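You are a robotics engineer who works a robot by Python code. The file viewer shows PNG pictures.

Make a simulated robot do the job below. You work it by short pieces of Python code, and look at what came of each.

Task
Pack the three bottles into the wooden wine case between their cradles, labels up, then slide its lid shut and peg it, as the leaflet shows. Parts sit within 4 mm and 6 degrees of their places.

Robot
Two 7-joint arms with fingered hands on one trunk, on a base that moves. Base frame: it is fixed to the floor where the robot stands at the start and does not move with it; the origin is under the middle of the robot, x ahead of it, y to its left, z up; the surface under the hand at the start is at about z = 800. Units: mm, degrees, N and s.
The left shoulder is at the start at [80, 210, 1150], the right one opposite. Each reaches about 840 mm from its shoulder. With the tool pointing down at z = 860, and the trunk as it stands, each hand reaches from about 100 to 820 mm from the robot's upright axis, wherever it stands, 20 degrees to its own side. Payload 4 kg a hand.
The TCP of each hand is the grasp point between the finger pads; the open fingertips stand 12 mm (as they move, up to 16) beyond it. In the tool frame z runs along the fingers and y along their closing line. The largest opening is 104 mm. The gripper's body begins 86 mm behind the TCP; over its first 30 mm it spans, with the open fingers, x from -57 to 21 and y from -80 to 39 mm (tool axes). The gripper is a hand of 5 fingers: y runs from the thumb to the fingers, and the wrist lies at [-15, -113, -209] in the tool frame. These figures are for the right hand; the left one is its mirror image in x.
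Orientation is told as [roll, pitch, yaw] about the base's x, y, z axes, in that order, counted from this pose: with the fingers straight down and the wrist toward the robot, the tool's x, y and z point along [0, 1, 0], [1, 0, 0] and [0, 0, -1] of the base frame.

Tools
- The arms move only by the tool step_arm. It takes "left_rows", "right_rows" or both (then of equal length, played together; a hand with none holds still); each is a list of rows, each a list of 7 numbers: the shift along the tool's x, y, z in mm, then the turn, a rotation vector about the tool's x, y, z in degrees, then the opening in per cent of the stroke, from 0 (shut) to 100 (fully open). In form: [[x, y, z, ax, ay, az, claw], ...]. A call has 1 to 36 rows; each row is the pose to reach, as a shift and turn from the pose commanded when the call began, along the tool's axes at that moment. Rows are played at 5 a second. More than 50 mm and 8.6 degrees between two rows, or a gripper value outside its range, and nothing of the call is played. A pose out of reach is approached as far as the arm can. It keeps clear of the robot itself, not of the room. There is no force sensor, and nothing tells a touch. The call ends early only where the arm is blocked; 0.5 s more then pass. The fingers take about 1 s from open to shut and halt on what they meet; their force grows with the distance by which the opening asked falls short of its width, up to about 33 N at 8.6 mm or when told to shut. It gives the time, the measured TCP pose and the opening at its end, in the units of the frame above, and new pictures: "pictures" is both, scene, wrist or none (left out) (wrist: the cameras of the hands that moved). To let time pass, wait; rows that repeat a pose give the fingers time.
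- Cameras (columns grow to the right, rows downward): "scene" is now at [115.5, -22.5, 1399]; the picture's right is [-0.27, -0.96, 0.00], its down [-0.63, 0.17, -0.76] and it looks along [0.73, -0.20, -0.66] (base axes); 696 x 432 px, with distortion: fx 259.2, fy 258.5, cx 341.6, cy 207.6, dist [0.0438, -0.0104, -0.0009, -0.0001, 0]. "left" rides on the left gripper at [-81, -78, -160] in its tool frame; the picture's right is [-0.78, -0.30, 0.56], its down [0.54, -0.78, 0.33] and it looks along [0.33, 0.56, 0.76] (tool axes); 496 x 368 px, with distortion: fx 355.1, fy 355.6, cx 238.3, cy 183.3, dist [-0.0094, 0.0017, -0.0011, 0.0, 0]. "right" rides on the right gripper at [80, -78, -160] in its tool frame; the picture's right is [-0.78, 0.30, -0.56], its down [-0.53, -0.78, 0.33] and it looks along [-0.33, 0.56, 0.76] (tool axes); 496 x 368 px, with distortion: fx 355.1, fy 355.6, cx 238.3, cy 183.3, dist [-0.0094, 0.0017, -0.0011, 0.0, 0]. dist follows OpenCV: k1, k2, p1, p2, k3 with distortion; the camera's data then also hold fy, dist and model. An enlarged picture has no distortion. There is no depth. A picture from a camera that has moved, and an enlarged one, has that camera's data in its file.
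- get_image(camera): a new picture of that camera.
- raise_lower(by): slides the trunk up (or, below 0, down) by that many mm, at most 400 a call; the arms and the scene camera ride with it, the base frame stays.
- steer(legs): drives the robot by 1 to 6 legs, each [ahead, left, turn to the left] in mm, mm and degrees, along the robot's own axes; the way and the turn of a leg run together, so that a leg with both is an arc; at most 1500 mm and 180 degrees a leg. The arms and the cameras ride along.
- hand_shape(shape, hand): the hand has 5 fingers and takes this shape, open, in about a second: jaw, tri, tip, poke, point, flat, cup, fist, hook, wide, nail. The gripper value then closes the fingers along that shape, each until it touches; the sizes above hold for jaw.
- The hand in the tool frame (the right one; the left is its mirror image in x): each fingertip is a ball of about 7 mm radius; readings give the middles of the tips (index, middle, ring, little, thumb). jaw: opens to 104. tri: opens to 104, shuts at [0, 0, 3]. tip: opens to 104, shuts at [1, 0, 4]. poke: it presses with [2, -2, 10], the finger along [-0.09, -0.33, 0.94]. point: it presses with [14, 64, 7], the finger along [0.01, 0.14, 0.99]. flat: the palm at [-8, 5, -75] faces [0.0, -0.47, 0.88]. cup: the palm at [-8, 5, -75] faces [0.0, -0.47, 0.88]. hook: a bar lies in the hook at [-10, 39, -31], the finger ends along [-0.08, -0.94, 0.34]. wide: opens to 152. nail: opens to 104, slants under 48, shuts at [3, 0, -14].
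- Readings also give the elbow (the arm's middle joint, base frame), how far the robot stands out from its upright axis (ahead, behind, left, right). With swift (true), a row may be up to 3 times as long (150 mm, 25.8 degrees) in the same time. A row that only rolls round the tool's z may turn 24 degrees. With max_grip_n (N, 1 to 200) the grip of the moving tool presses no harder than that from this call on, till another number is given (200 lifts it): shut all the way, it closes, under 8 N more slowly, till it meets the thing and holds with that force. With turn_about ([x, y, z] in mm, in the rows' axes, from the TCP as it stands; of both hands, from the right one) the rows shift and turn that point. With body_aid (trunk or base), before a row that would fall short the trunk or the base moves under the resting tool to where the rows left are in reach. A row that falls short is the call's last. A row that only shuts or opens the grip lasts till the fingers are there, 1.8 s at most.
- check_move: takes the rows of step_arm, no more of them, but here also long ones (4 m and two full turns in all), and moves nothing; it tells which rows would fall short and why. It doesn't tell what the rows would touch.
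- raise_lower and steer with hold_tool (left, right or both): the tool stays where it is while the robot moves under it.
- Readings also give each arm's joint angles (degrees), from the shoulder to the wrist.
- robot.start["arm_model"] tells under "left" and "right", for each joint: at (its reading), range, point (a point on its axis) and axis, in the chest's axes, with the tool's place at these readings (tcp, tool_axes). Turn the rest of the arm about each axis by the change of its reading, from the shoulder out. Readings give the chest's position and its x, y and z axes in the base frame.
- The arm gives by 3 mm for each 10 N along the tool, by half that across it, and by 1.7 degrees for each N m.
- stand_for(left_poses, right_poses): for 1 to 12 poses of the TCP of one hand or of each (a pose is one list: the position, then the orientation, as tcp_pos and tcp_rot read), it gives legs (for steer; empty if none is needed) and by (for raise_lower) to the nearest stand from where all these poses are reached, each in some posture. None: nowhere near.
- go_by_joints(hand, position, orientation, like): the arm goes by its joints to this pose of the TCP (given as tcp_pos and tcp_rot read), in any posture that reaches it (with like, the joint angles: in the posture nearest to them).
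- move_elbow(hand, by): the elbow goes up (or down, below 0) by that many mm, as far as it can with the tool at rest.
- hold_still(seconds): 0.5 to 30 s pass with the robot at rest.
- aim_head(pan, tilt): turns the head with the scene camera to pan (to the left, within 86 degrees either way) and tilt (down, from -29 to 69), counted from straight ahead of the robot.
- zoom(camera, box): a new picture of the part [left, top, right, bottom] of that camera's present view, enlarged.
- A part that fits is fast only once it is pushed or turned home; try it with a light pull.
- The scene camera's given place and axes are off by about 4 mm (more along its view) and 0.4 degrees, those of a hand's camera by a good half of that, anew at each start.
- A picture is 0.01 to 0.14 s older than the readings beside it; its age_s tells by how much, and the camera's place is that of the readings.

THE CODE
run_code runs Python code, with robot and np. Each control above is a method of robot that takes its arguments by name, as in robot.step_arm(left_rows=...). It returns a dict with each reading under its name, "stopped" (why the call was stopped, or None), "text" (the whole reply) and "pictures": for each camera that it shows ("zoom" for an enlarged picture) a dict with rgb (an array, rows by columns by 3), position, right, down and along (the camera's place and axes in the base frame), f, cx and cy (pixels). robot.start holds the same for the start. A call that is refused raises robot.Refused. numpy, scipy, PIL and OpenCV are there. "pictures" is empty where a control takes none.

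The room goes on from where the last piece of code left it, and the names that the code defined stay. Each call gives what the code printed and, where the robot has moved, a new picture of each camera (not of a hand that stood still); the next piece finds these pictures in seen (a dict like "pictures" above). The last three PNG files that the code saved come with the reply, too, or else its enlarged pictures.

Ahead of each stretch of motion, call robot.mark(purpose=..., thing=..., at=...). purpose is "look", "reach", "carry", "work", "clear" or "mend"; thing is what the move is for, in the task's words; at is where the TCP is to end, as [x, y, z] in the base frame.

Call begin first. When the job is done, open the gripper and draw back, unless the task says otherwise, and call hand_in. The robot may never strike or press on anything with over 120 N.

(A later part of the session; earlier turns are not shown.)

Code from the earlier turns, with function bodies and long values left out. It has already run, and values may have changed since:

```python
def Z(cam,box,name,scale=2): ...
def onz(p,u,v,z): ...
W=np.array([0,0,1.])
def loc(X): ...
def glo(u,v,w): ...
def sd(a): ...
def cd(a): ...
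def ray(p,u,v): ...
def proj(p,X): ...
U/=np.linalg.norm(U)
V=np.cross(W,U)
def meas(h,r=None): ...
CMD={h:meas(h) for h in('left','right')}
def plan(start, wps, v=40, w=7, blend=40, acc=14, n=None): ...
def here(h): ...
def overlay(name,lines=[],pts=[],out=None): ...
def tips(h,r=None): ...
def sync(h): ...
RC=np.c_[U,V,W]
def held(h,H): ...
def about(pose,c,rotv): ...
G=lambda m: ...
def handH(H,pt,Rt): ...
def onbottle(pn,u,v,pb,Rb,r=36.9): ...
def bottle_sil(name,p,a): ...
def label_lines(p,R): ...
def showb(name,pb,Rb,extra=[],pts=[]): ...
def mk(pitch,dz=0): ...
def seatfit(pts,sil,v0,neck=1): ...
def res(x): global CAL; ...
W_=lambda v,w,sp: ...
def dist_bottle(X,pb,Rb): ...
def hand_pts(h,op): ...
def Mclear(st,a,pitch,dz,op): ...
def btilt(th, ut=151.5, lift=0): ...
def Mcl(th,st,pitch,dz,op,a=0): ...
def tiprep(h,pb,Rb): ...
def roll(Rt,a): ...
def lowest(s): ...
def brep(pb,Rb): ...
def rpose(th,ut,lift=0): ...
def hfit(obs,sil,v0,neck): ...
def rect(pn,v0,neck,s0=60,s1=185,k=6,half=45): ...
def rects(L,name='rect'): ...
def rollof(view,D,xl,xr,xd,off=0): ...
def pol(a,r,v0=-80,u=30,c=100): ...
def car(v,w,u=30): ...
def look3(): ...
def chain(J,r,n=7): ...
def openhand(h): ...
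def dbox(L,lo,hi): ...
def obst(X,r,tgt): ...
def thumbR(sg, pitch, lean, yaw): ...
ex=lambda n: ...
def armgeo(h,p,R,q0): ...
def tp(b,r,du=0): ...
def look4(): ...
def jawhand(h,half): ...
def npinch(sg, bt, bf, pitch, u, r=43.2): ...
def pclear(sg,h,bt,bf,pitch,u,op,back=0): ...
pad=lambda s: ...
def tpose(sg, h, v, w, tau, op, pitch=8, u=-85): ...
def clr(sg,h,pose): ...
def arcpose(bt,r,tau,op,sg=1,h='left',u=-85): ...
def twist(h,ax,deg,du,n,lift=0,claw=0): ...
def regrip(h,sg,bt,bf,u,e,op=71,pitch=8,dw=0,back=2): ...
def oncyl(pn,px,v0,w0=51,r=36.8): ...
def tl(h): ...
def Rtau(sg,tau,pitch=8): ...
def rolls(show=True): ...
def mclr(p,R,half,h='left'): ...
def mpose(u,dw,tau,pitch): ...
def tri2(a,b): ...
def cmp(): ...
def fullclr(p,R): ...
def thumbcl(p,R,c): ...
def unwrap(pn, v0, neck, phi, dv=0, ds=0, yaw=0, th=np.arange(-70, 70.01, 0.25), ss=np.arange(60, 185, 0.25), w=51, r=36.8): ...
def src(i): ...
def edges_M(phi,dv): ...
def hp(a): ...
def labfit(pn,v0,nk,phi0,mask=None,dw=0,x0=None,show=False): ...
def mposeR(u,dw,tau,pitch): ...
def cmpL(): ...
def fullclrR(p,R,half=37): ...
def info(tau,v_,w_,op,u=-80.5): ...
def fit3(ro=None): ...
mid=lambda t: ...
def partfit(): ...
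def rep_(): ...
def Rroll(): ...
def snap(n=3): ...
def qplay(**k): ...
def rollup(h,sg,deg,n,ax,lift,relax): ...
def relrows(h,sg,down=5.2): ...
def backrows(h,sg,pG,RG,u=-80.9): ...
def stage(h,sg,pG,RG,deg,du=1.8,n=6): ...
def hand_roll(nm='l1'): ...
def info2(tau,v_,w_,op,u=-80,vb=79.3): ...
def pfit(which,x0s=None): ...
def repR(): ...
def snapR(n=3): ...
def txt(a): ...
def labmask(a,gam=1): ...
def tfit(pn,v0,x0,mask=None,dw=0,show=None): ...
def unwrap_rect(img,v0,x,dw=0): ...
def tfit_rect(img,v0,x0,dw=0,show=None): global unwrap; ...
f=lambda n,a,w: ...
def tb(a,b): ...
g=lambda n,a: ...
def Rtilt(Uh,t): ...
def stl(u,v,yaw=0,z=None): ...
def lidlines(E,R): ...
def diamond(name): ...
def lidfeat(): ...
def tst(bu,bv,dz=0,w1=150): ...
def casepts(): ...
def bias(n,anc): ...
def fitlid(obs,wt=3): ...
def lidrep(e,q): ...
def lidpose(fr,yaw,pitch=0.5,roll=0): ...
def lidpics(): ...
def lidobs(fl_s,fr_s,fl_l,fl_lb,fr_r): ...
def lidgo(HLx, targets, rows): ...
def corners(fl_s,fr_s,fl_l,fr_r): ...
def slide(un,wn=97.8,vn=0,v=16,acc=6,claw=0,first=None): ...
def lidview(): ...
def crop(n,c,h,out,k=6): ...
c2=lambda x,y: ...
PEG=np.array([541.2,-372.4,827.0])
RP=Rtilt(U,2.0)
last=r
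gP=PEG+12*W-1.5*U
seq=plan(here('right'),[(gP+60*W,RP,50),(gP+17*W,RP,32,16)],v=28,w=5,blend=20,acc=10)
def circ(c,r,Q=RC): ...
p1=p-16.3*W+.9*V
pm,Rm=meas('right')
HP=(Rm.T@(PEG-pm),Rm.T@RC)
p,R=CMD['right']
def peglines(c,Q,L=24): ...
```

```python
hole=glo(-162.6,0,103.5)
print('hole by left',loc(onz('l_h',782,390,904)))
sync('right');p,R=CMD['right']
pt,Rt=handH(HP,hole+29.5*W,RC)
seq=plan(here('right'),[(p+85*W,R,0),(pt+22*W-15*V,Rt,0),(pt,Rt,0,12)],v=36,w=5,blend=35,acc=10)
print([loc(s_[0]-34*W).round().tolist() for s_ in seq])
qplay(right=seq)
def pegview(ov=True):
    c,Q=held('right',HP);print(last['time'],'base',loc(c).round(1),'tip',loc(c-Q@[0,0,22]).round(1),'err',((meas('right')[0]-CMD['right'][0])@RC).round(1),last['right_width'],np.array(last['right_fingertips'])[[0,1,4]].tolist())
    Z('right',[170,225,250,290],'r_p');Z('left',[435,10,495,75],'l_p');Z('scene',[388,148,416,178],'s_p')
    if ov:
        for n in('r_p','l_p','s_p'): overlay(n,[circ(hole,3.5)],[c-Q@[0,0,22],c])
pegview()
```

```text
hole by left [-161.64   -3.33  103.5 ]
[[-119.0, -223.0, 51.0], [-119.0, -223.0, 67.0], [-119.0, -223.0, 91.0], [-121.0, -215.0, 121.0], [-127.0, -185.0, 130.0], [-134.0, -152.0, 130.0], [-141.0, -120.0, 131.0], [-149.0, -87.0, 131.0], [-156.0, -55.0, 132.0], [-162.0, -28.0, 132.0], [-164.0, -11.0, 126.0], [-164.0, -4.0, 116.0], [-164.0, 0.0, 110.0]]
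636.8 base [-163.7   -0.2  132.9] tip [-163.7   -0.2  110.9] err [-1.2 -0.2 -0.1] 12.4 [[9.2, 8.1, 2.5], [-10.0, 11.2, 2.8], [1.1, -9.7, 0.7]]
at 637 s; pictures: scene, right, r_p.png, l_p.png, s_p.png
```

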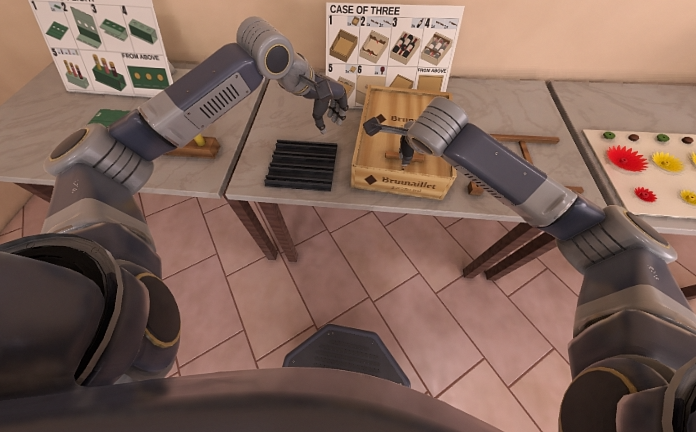

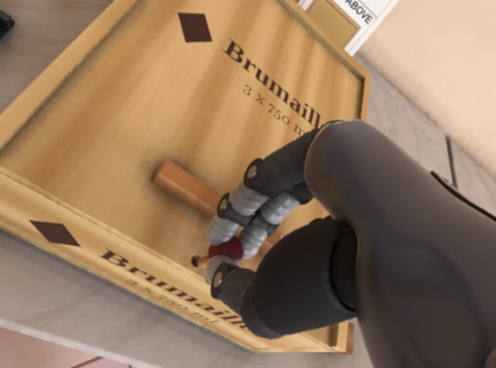

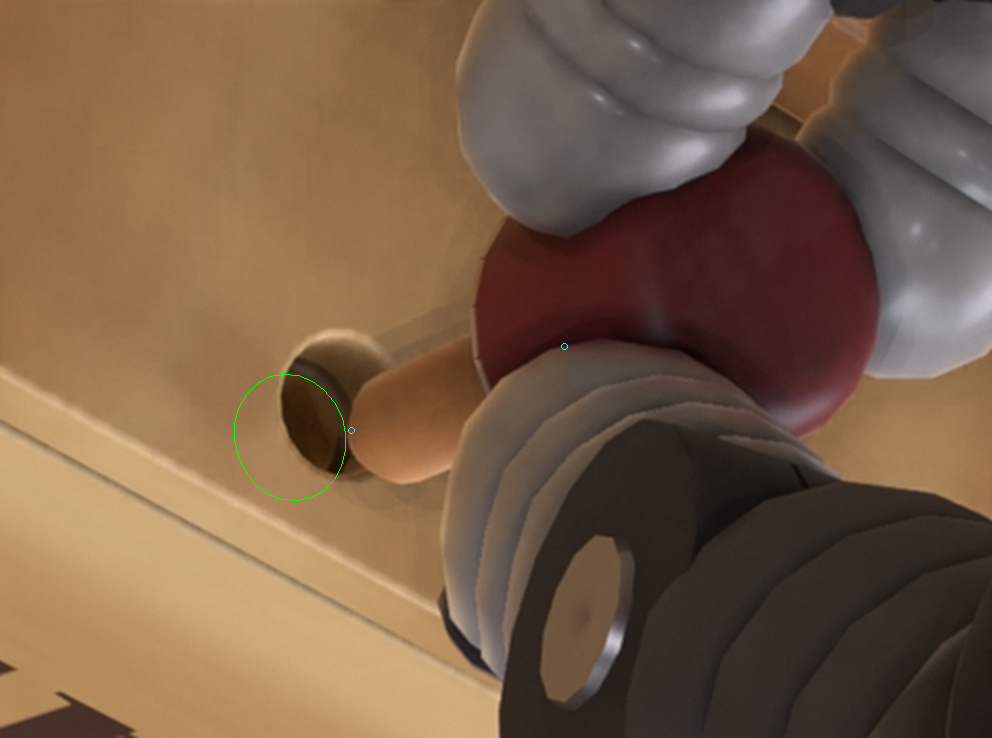

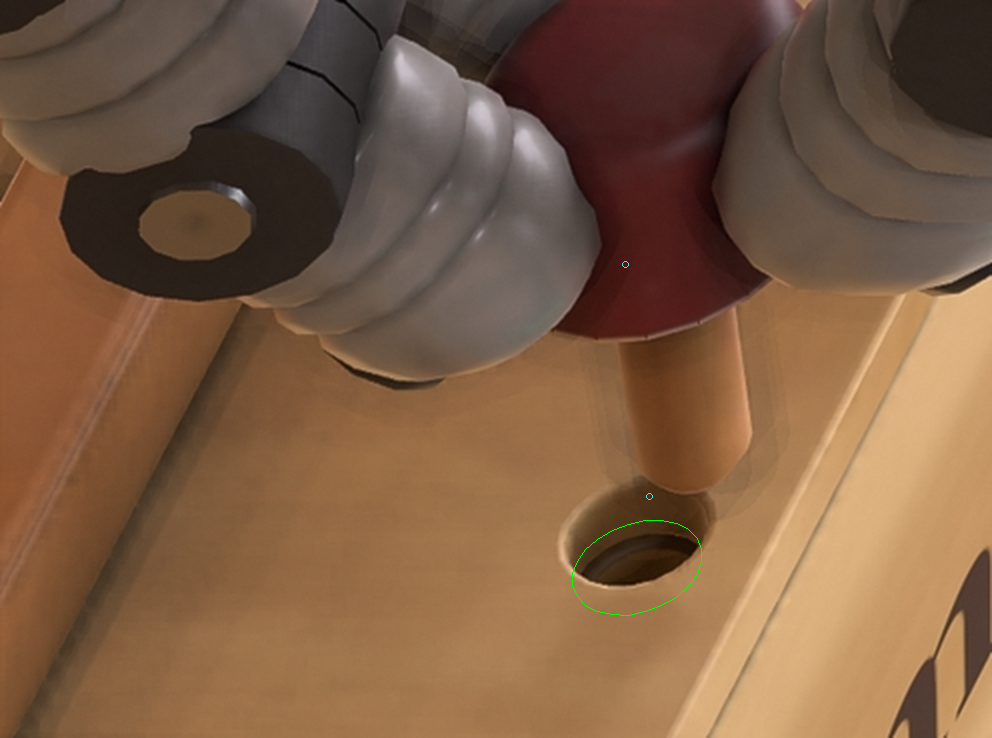

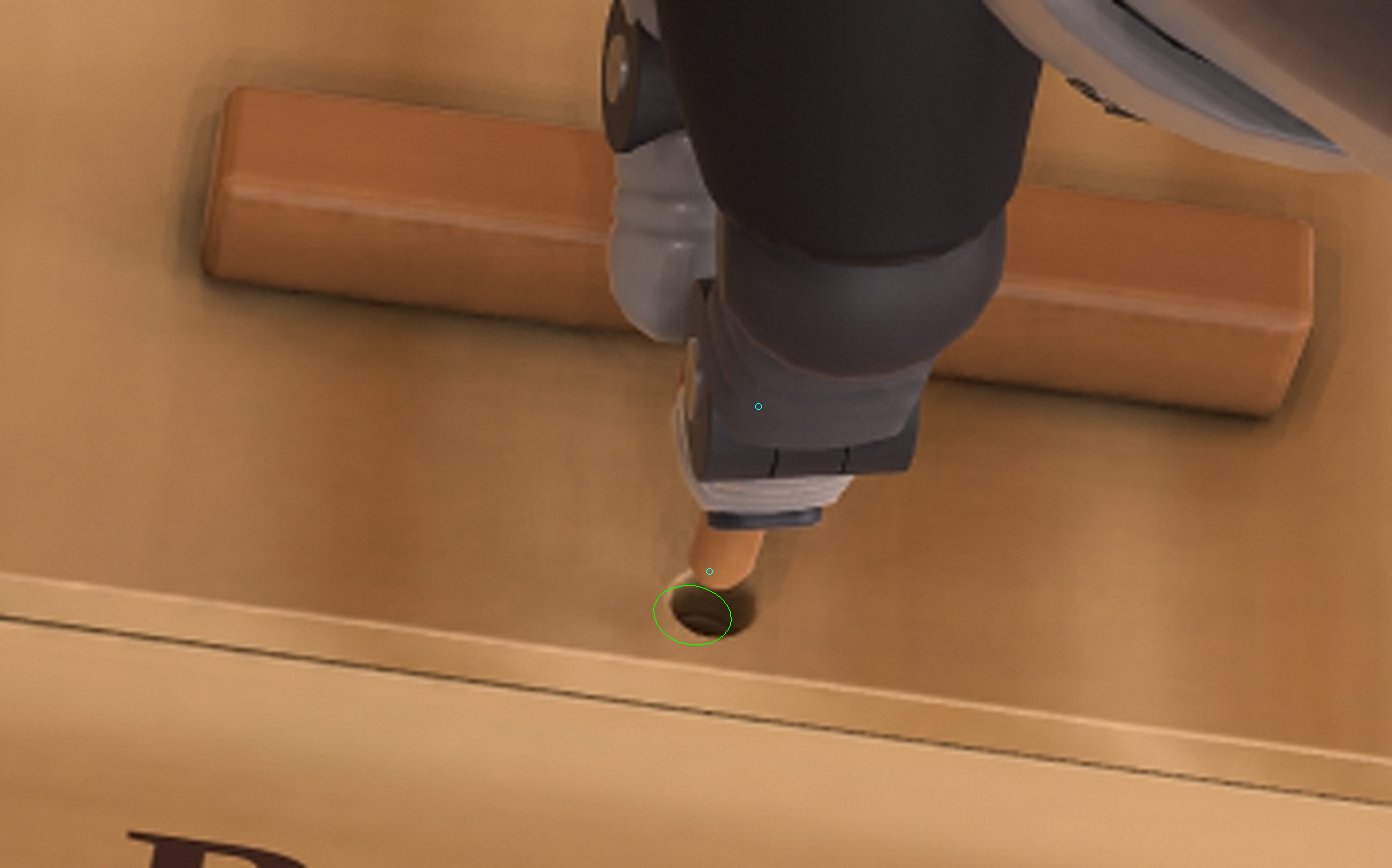

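```python
def offs(obs):
    # obs: (pic, hole px, end px)
    A=np.zeros((3,3));b=np.zeros(3);rays=[]
    for n,h,e in obs:
        bi=np.array(h,float)-proj(n,hole);o,d=ray(n,*(np.array(e,float)-bi));d=d/np.linalg.norm(d);M=np.eye(3)-np.outer(d,d);A+=M;b+=M@o;rays.append((o,M))
    X=np.linalg.solve(A,b);print('end centre rel. hole',((X-hole)@RC).round(2),'res',[round(float(np.linalg.norm(M@(X-o))),2) for o,M in rays]);return (X-hole)@RC
d=offs([('r_p',(344,403),(403,427)),('l_p',(638,533),(692,436)),('s_p',(711,602),(723,555))])
```

```text
end centre rel. hole [-4.14  0.75 11.3 ] res [0.18, 0.31, 0.13]
at 637 s; pictures: none, as the robot has not moved
```

```python
p,R=CMD['right'];dd_=4.2*U-.75*V
qplay(right=[(p+dd_*.7-3*W,R,0),(p+dd_-6.8*W,R,0)]);pegview(False)
```

```text
637.6 base [-160.2   -1.5  128. ] tip [-160.1   -1.5  106. ] err [-1.8 -0.8  1.8] 9.7 [[8.4, 7.9, 2.9], [-10.0, 11.2, 2.8], [1.2, -9.1, 2.0]]
at 638 s; pictures: scene, right, r_p.png, l_p.png, s_p.png
```

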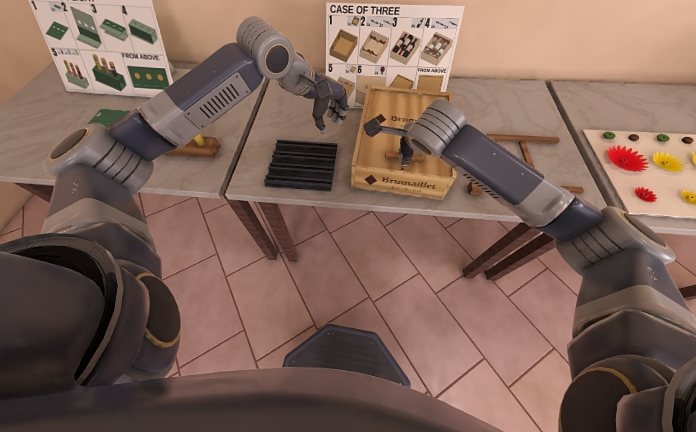

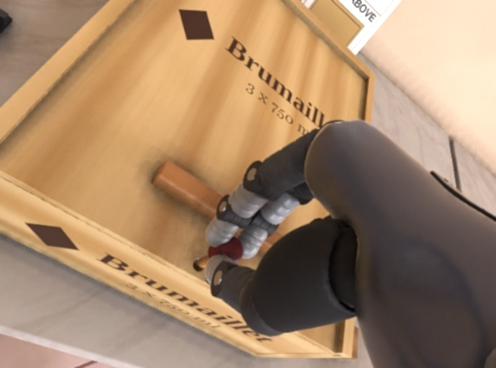

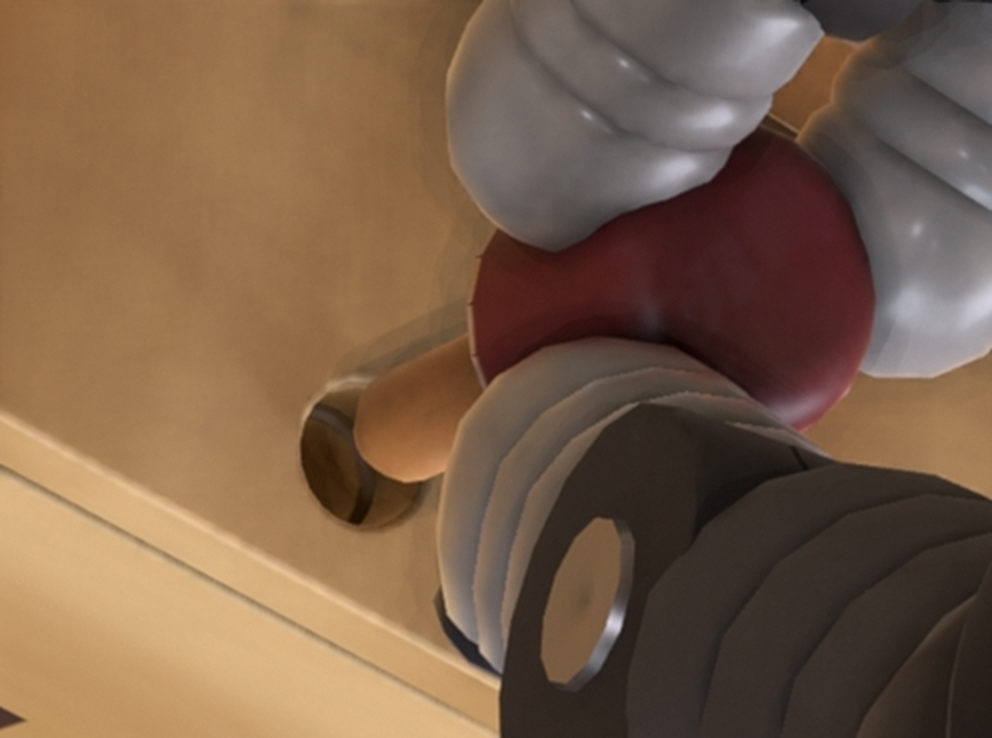

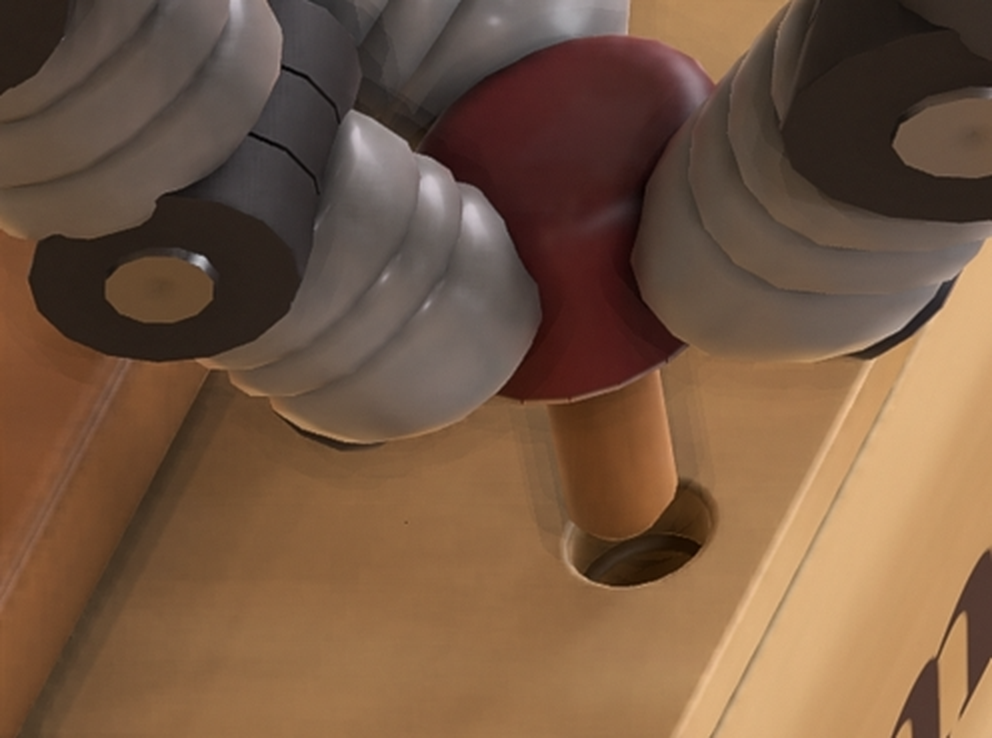

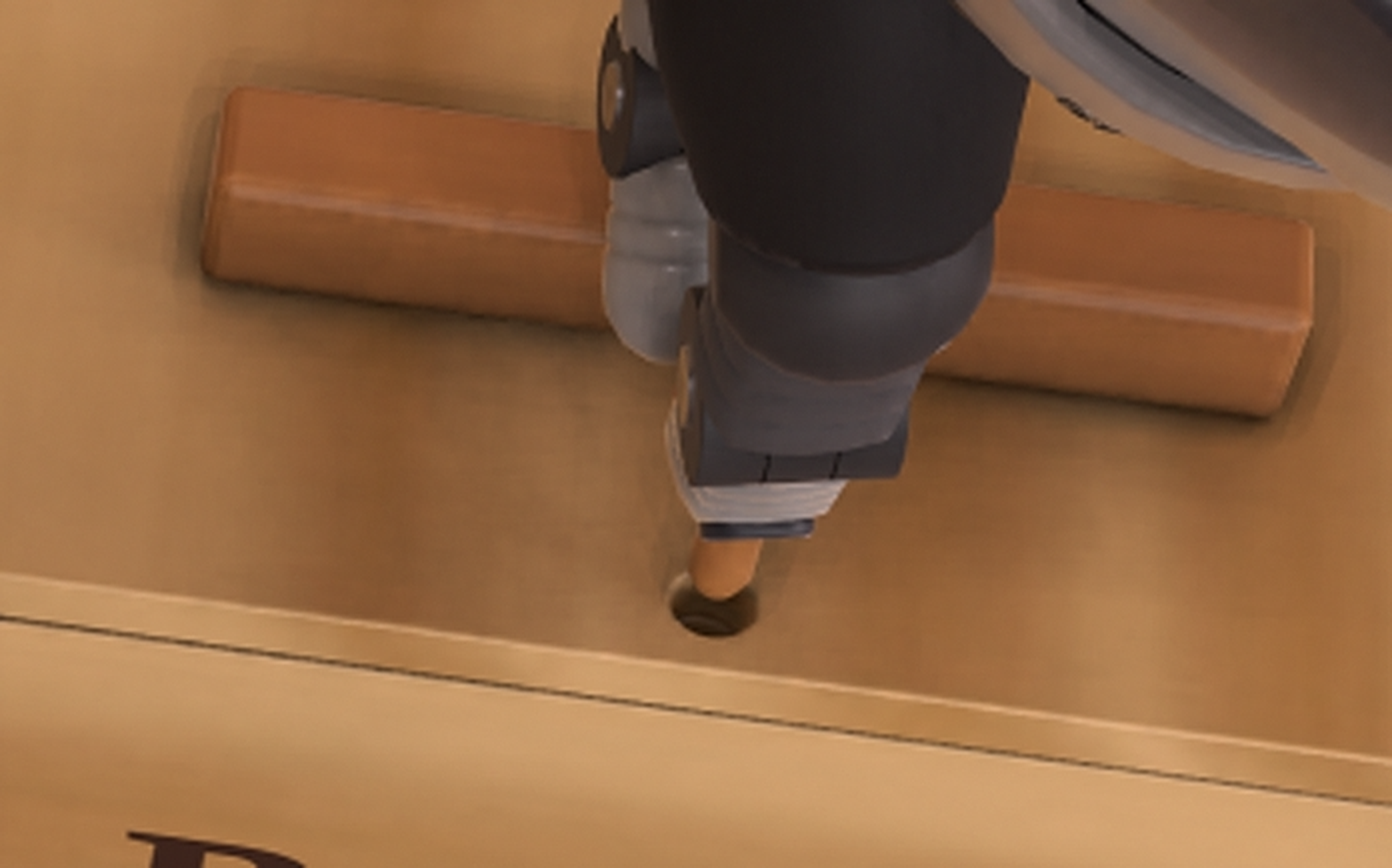

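```python
d=offs([('r_p',(363,453),(407,426)),('l_p',(639,533),(620,484)),('s_p',(713,602),(722,566))])
```

```text
end centre rel. hole [ 0.75 -0.07  4.4 ] res [0.11, 0.33, 0.23]
at 638 s; pictures: none, as the robot has not moved
```

```python
robot.mark(purpose='work',thing='peg: push it through the lid into the case wall',at=list(map(float,glo(-162,-1.5,115))))
p,R=CMD['right']
qplay(right=[(p-.5*U-h*W,R,0) for h in (2.5,6,10,14)]);pegview(False)
```

```text
638.8 base [-159.3   -1.7  119.6] tip [-159.2   -1.6   97.6] err [-0.5 -1.   7.4] 8.3 [[8.3, 6.8, 2.5], [-8.0, 10.3, 2.8], [-1.4, -11.0, 2.2]]
at 639 s; pictures: scene, right, r_p.png, l_p.png, s_p.png
```

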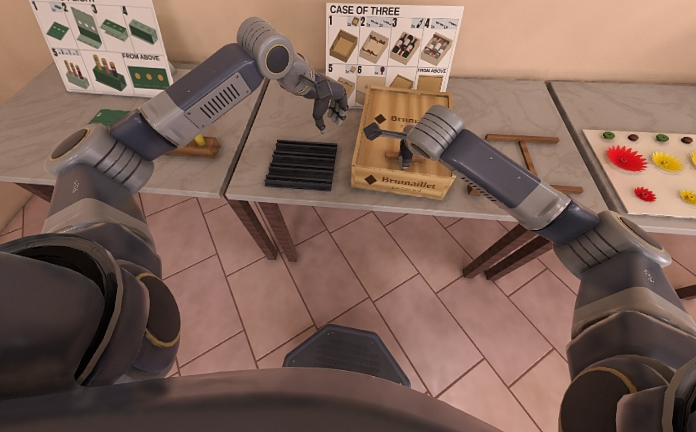

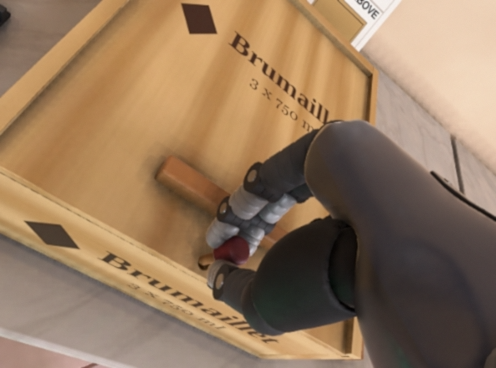

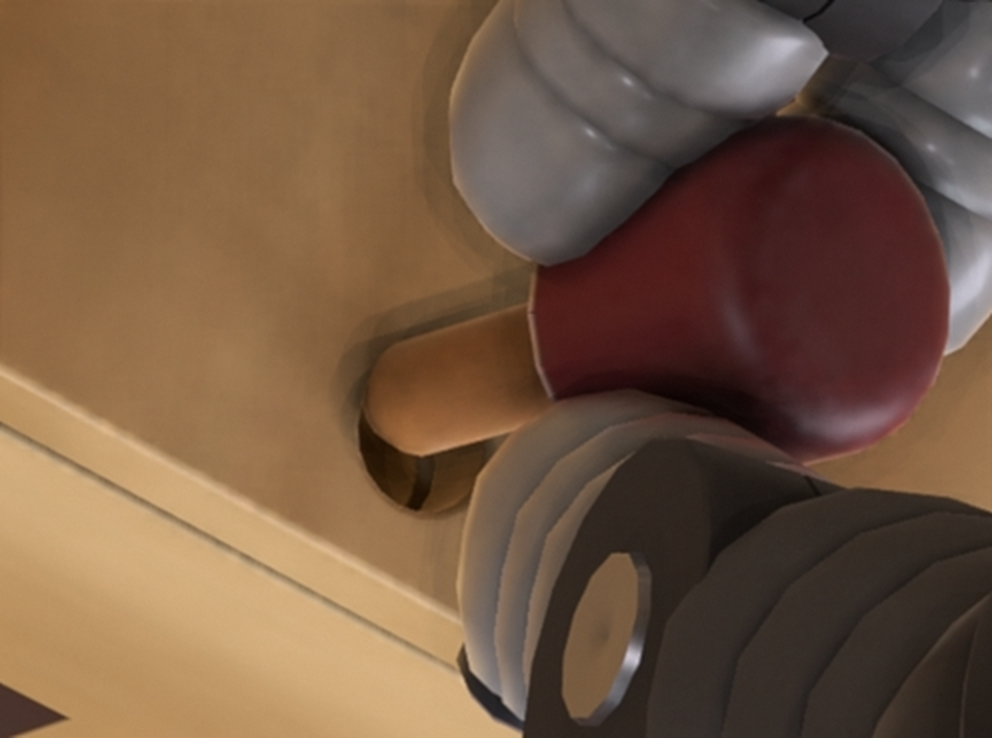

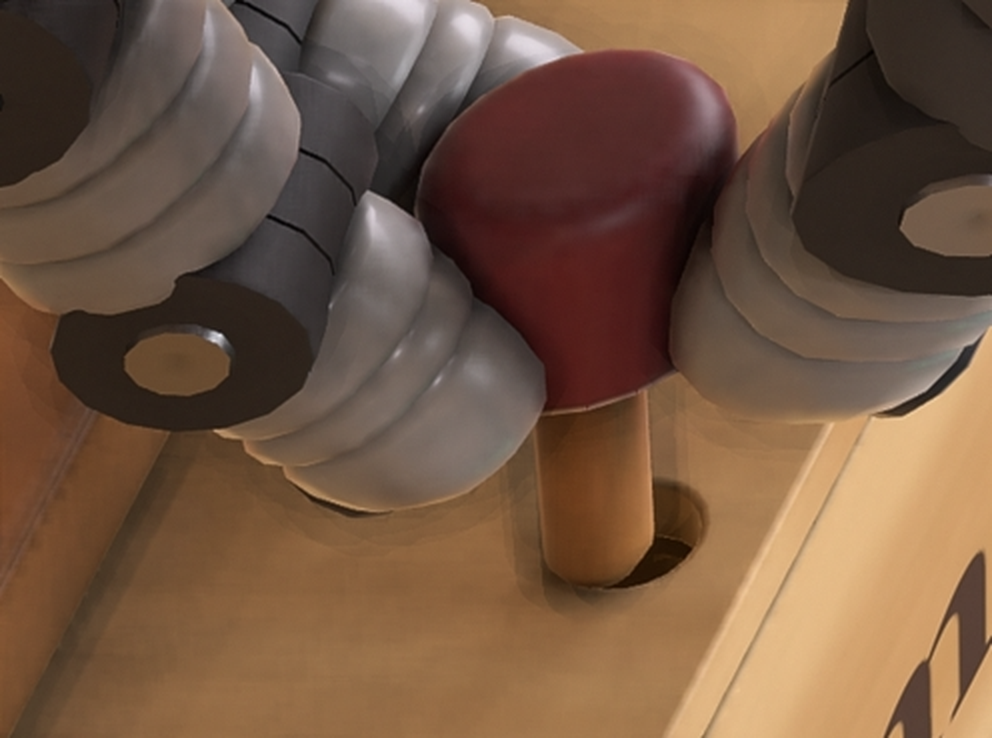

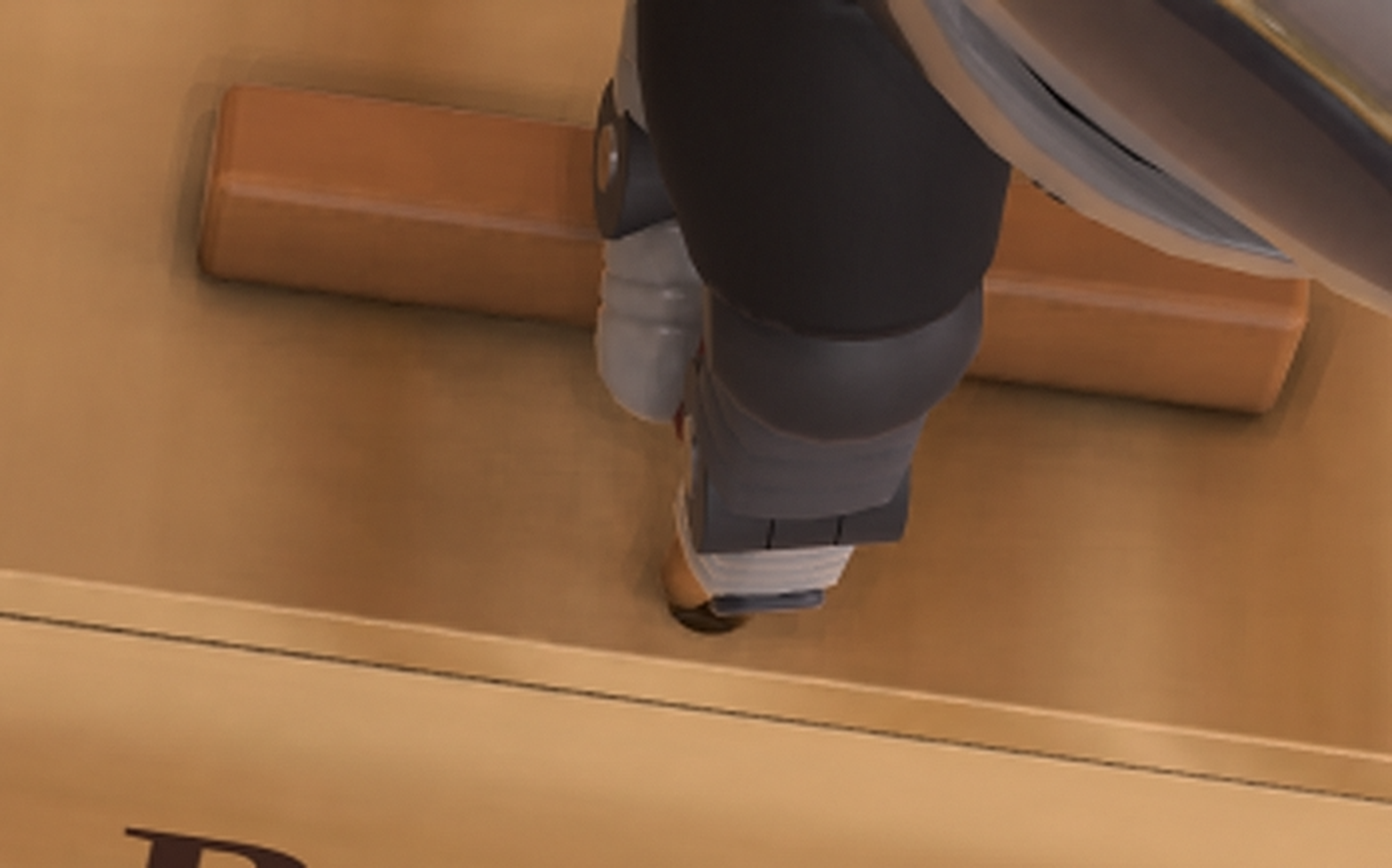

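```python
d=offs([('r_p',(423,438),(420,398)),('l_p',(630,535),(597,530)),('s_p',(709,599),(696,573))])
t=offs([('r_p',(423,438),(843,280)),('l_p',(630,535),(580,138))])
ax=t-d;print(ax,np.degrees(np.arctan2(ax[:2],ax[2])),np.linalg.norm(ax))
print([((x-hole)@RC).round(1).tolist() for x in tips('right')],((meas('right')[0]-hole)@RC).round(1))
Z('left',[400,0,496,80],'l_q')
```

```text
end centre rel. hole [1.02 1.64 2.21] res [0.25, 0.3, 0.08]
end centre rel. hole [ 0.8  -1.03 36.43] res [0.1, 0.1]
[-0.22 -2.67 34.22] [-0.37 -4.46] 34.326663788221
[[8.4, 6.7, 25.3], [11.8, -9.6, 25.1], [-6.4, -26.4, 93.5], [-6.0, -38.0, 97.5], [-9.5, -2.9, 24.9]] [ 1.4 -1.5 27.5]
at 639 s; pictures: l_q.png
```

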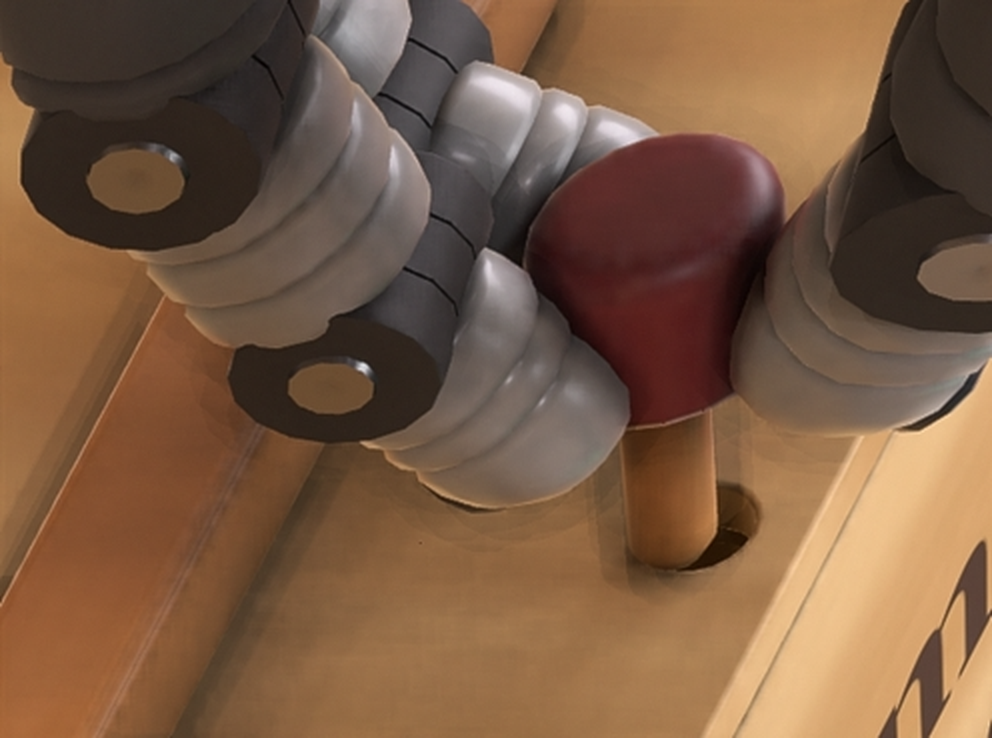

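```python
robot.mark(purpose='mend',thing='peg (caught on the rim of the hole)',at=list(map(float,hole+28*W)))
p,R=CMD['right']
rows=[(p+3.5*W,R,0),(p+6.5*W,R,0)]
pm,Rm=meas('right');c=hole+RC@[1,1.6,2]+(p-pm)+7.4*W
for t_ in (.5,1):
    q,Q=about((p+7.4*W,R),c,-3.5*t_*U);rows.append((q+t_*(-.6*U-1.3*V),Q,0))
qplay(right=rows,max_grip_n=10);pegview(False)
```

```text
640.5 base [-161.2   -1.6  120.2] tip [-161.2   -2.8   98.3] err [-1.6 -0.4  0.5] 8.3 [[9.0, 8.7, 3.5], [-8.9, 11.0, 4.6], [-0.2, -10.8, 2.2]]
at 641 s; pictures: scene, right, r_p.png, l_p.png, s_p.png
```

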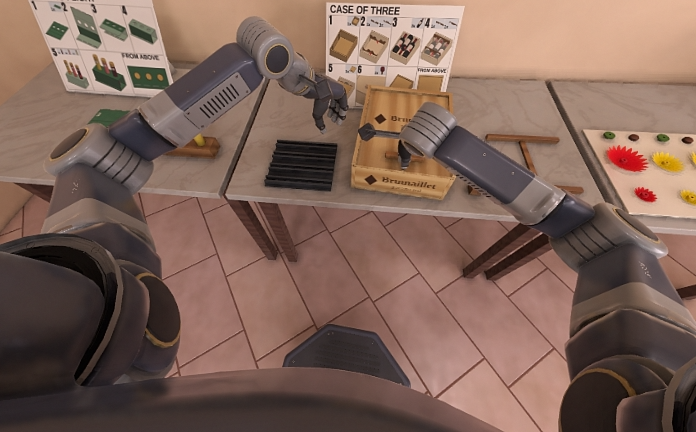

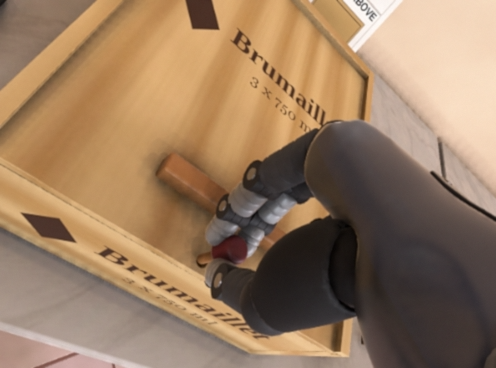

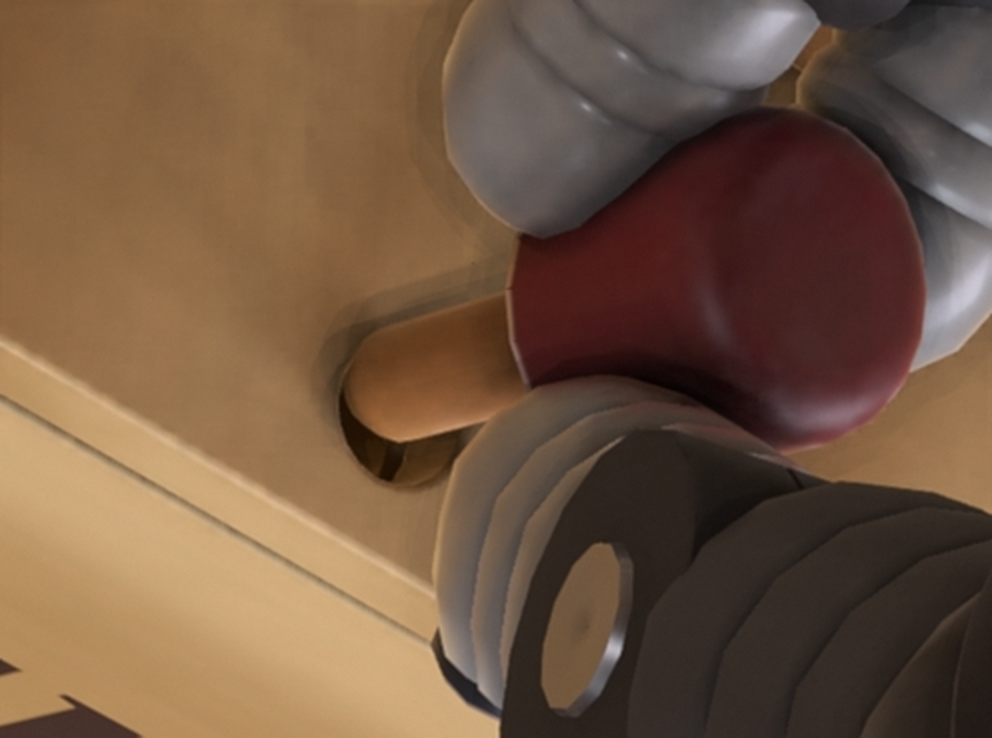

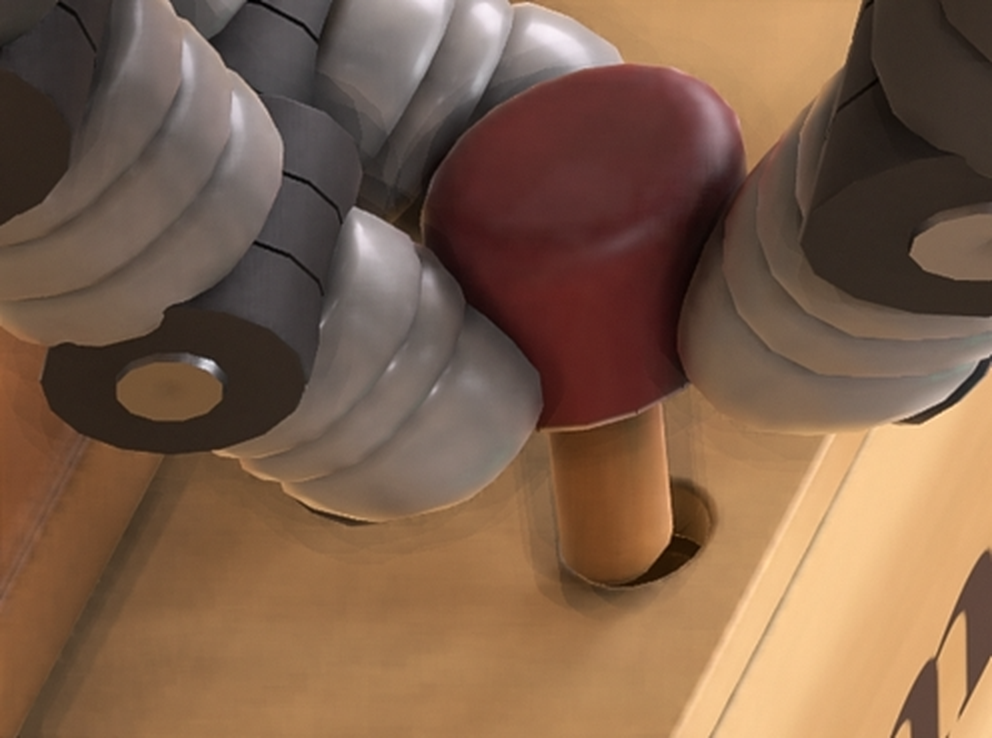

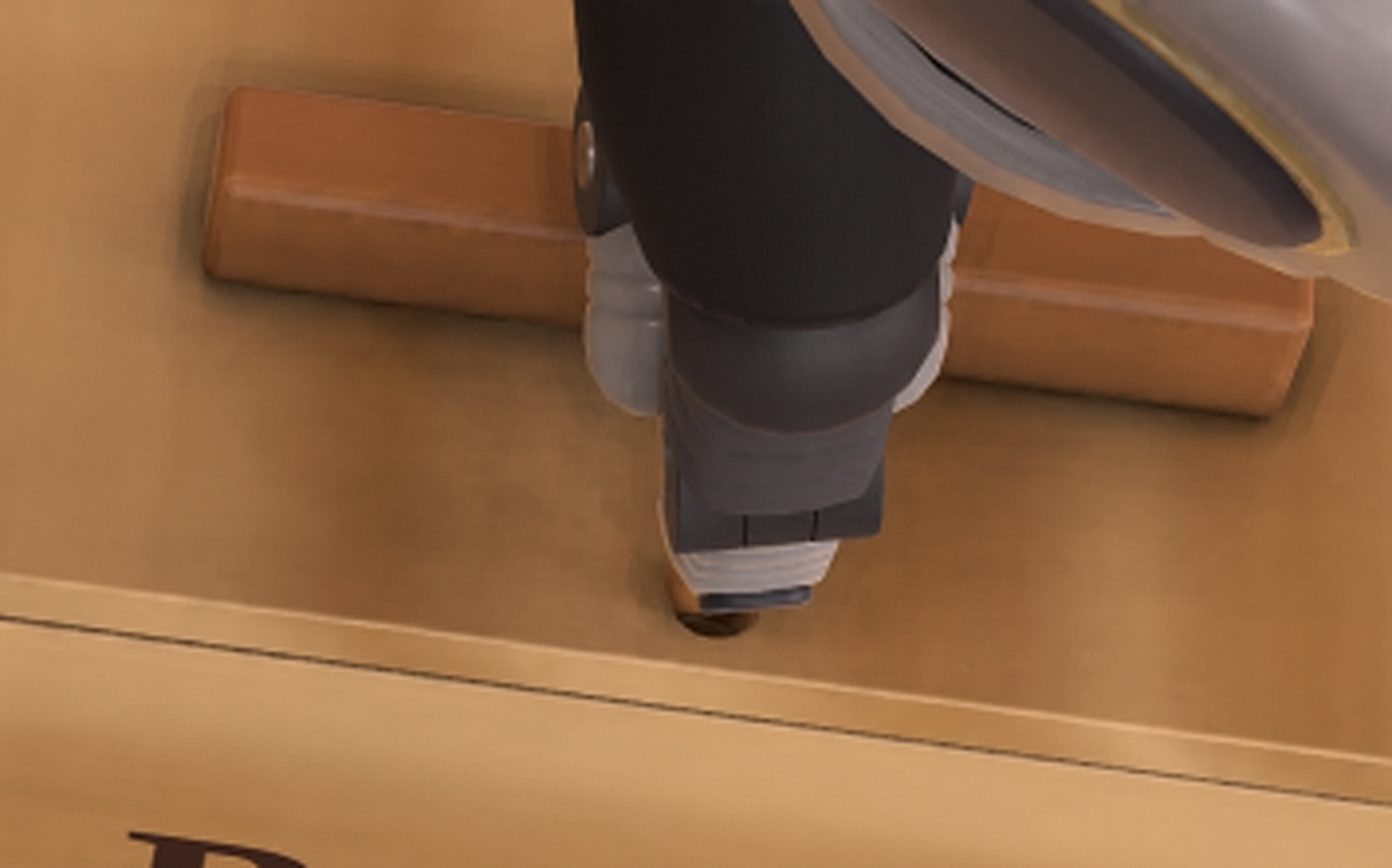

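```python
d=offs([('r_p',(402,412),(400,383)),('l_p',(638,533),(614,529))])
t=offs([('r_p',(402,412),(812,270)),('l_p',(638,533),(588,155))])
ax=t-d;print(ax,np.degrees(np.arctan2(ax[:2],ax[2])),np.linalg.norm(ax))
Z('right',[190,250,216,272],'r_q');Z('left',[456,44,478,66],'l_q')
```

```text
end centre rel. hole [0.29 1.93 2.86] res [0.22, 0.22]
end centre rel. hole [-0.5   1.75 38.15] res [0.1, 0.1]
[-0.79 -0.18 35.29] [-1.28 -0.29] 35.30359543060968
at 641 s; pictures: r_q.png, l_q.png
```

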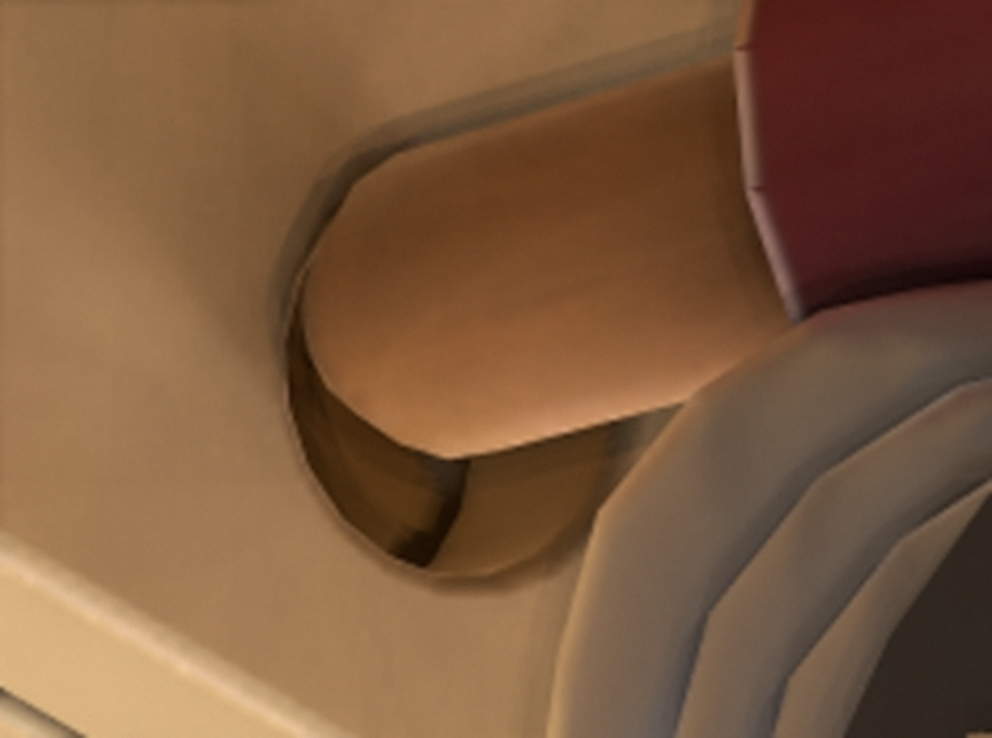

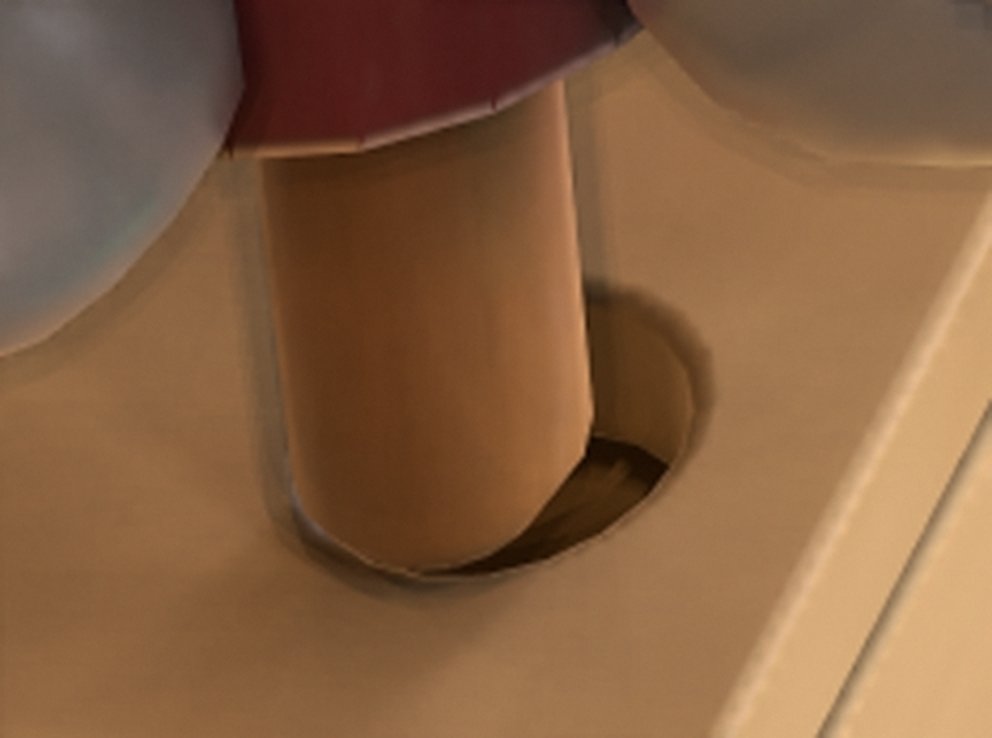

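```python
p,R=CMD['right'];dd_=-.4*U-1.5*V+.3*W
qplay(right=[(p+dd_,R,0)]*2)
def pegclose():
    c,Q=held('right',HP);print(last['time'],'base',loc(c).round(1),'err',((meas('right')[0]-CMD['right'][0])@RC).round(1),last['right_width'],np.array(last['right_fingertips'])[[0,1,4]].tolist())
    Z('right',[185,240,235,280],'r_q');Z('left',[448,30,484,68],'l_q');Z('scene',[394,158,410,174],'s_q')
pegclose()
```

```text
641.1 base [-161.4   -3.5  121.2] err [-1.5 -0.8  1.2] 8.3 [[8.7, 8.6, 3.1], [-9.2, 10.1, 3.2], [1.1, -11.7, 2.7]]
at 641 s; pictures: scene, r_q.png, l_q.png, s_q.png
```

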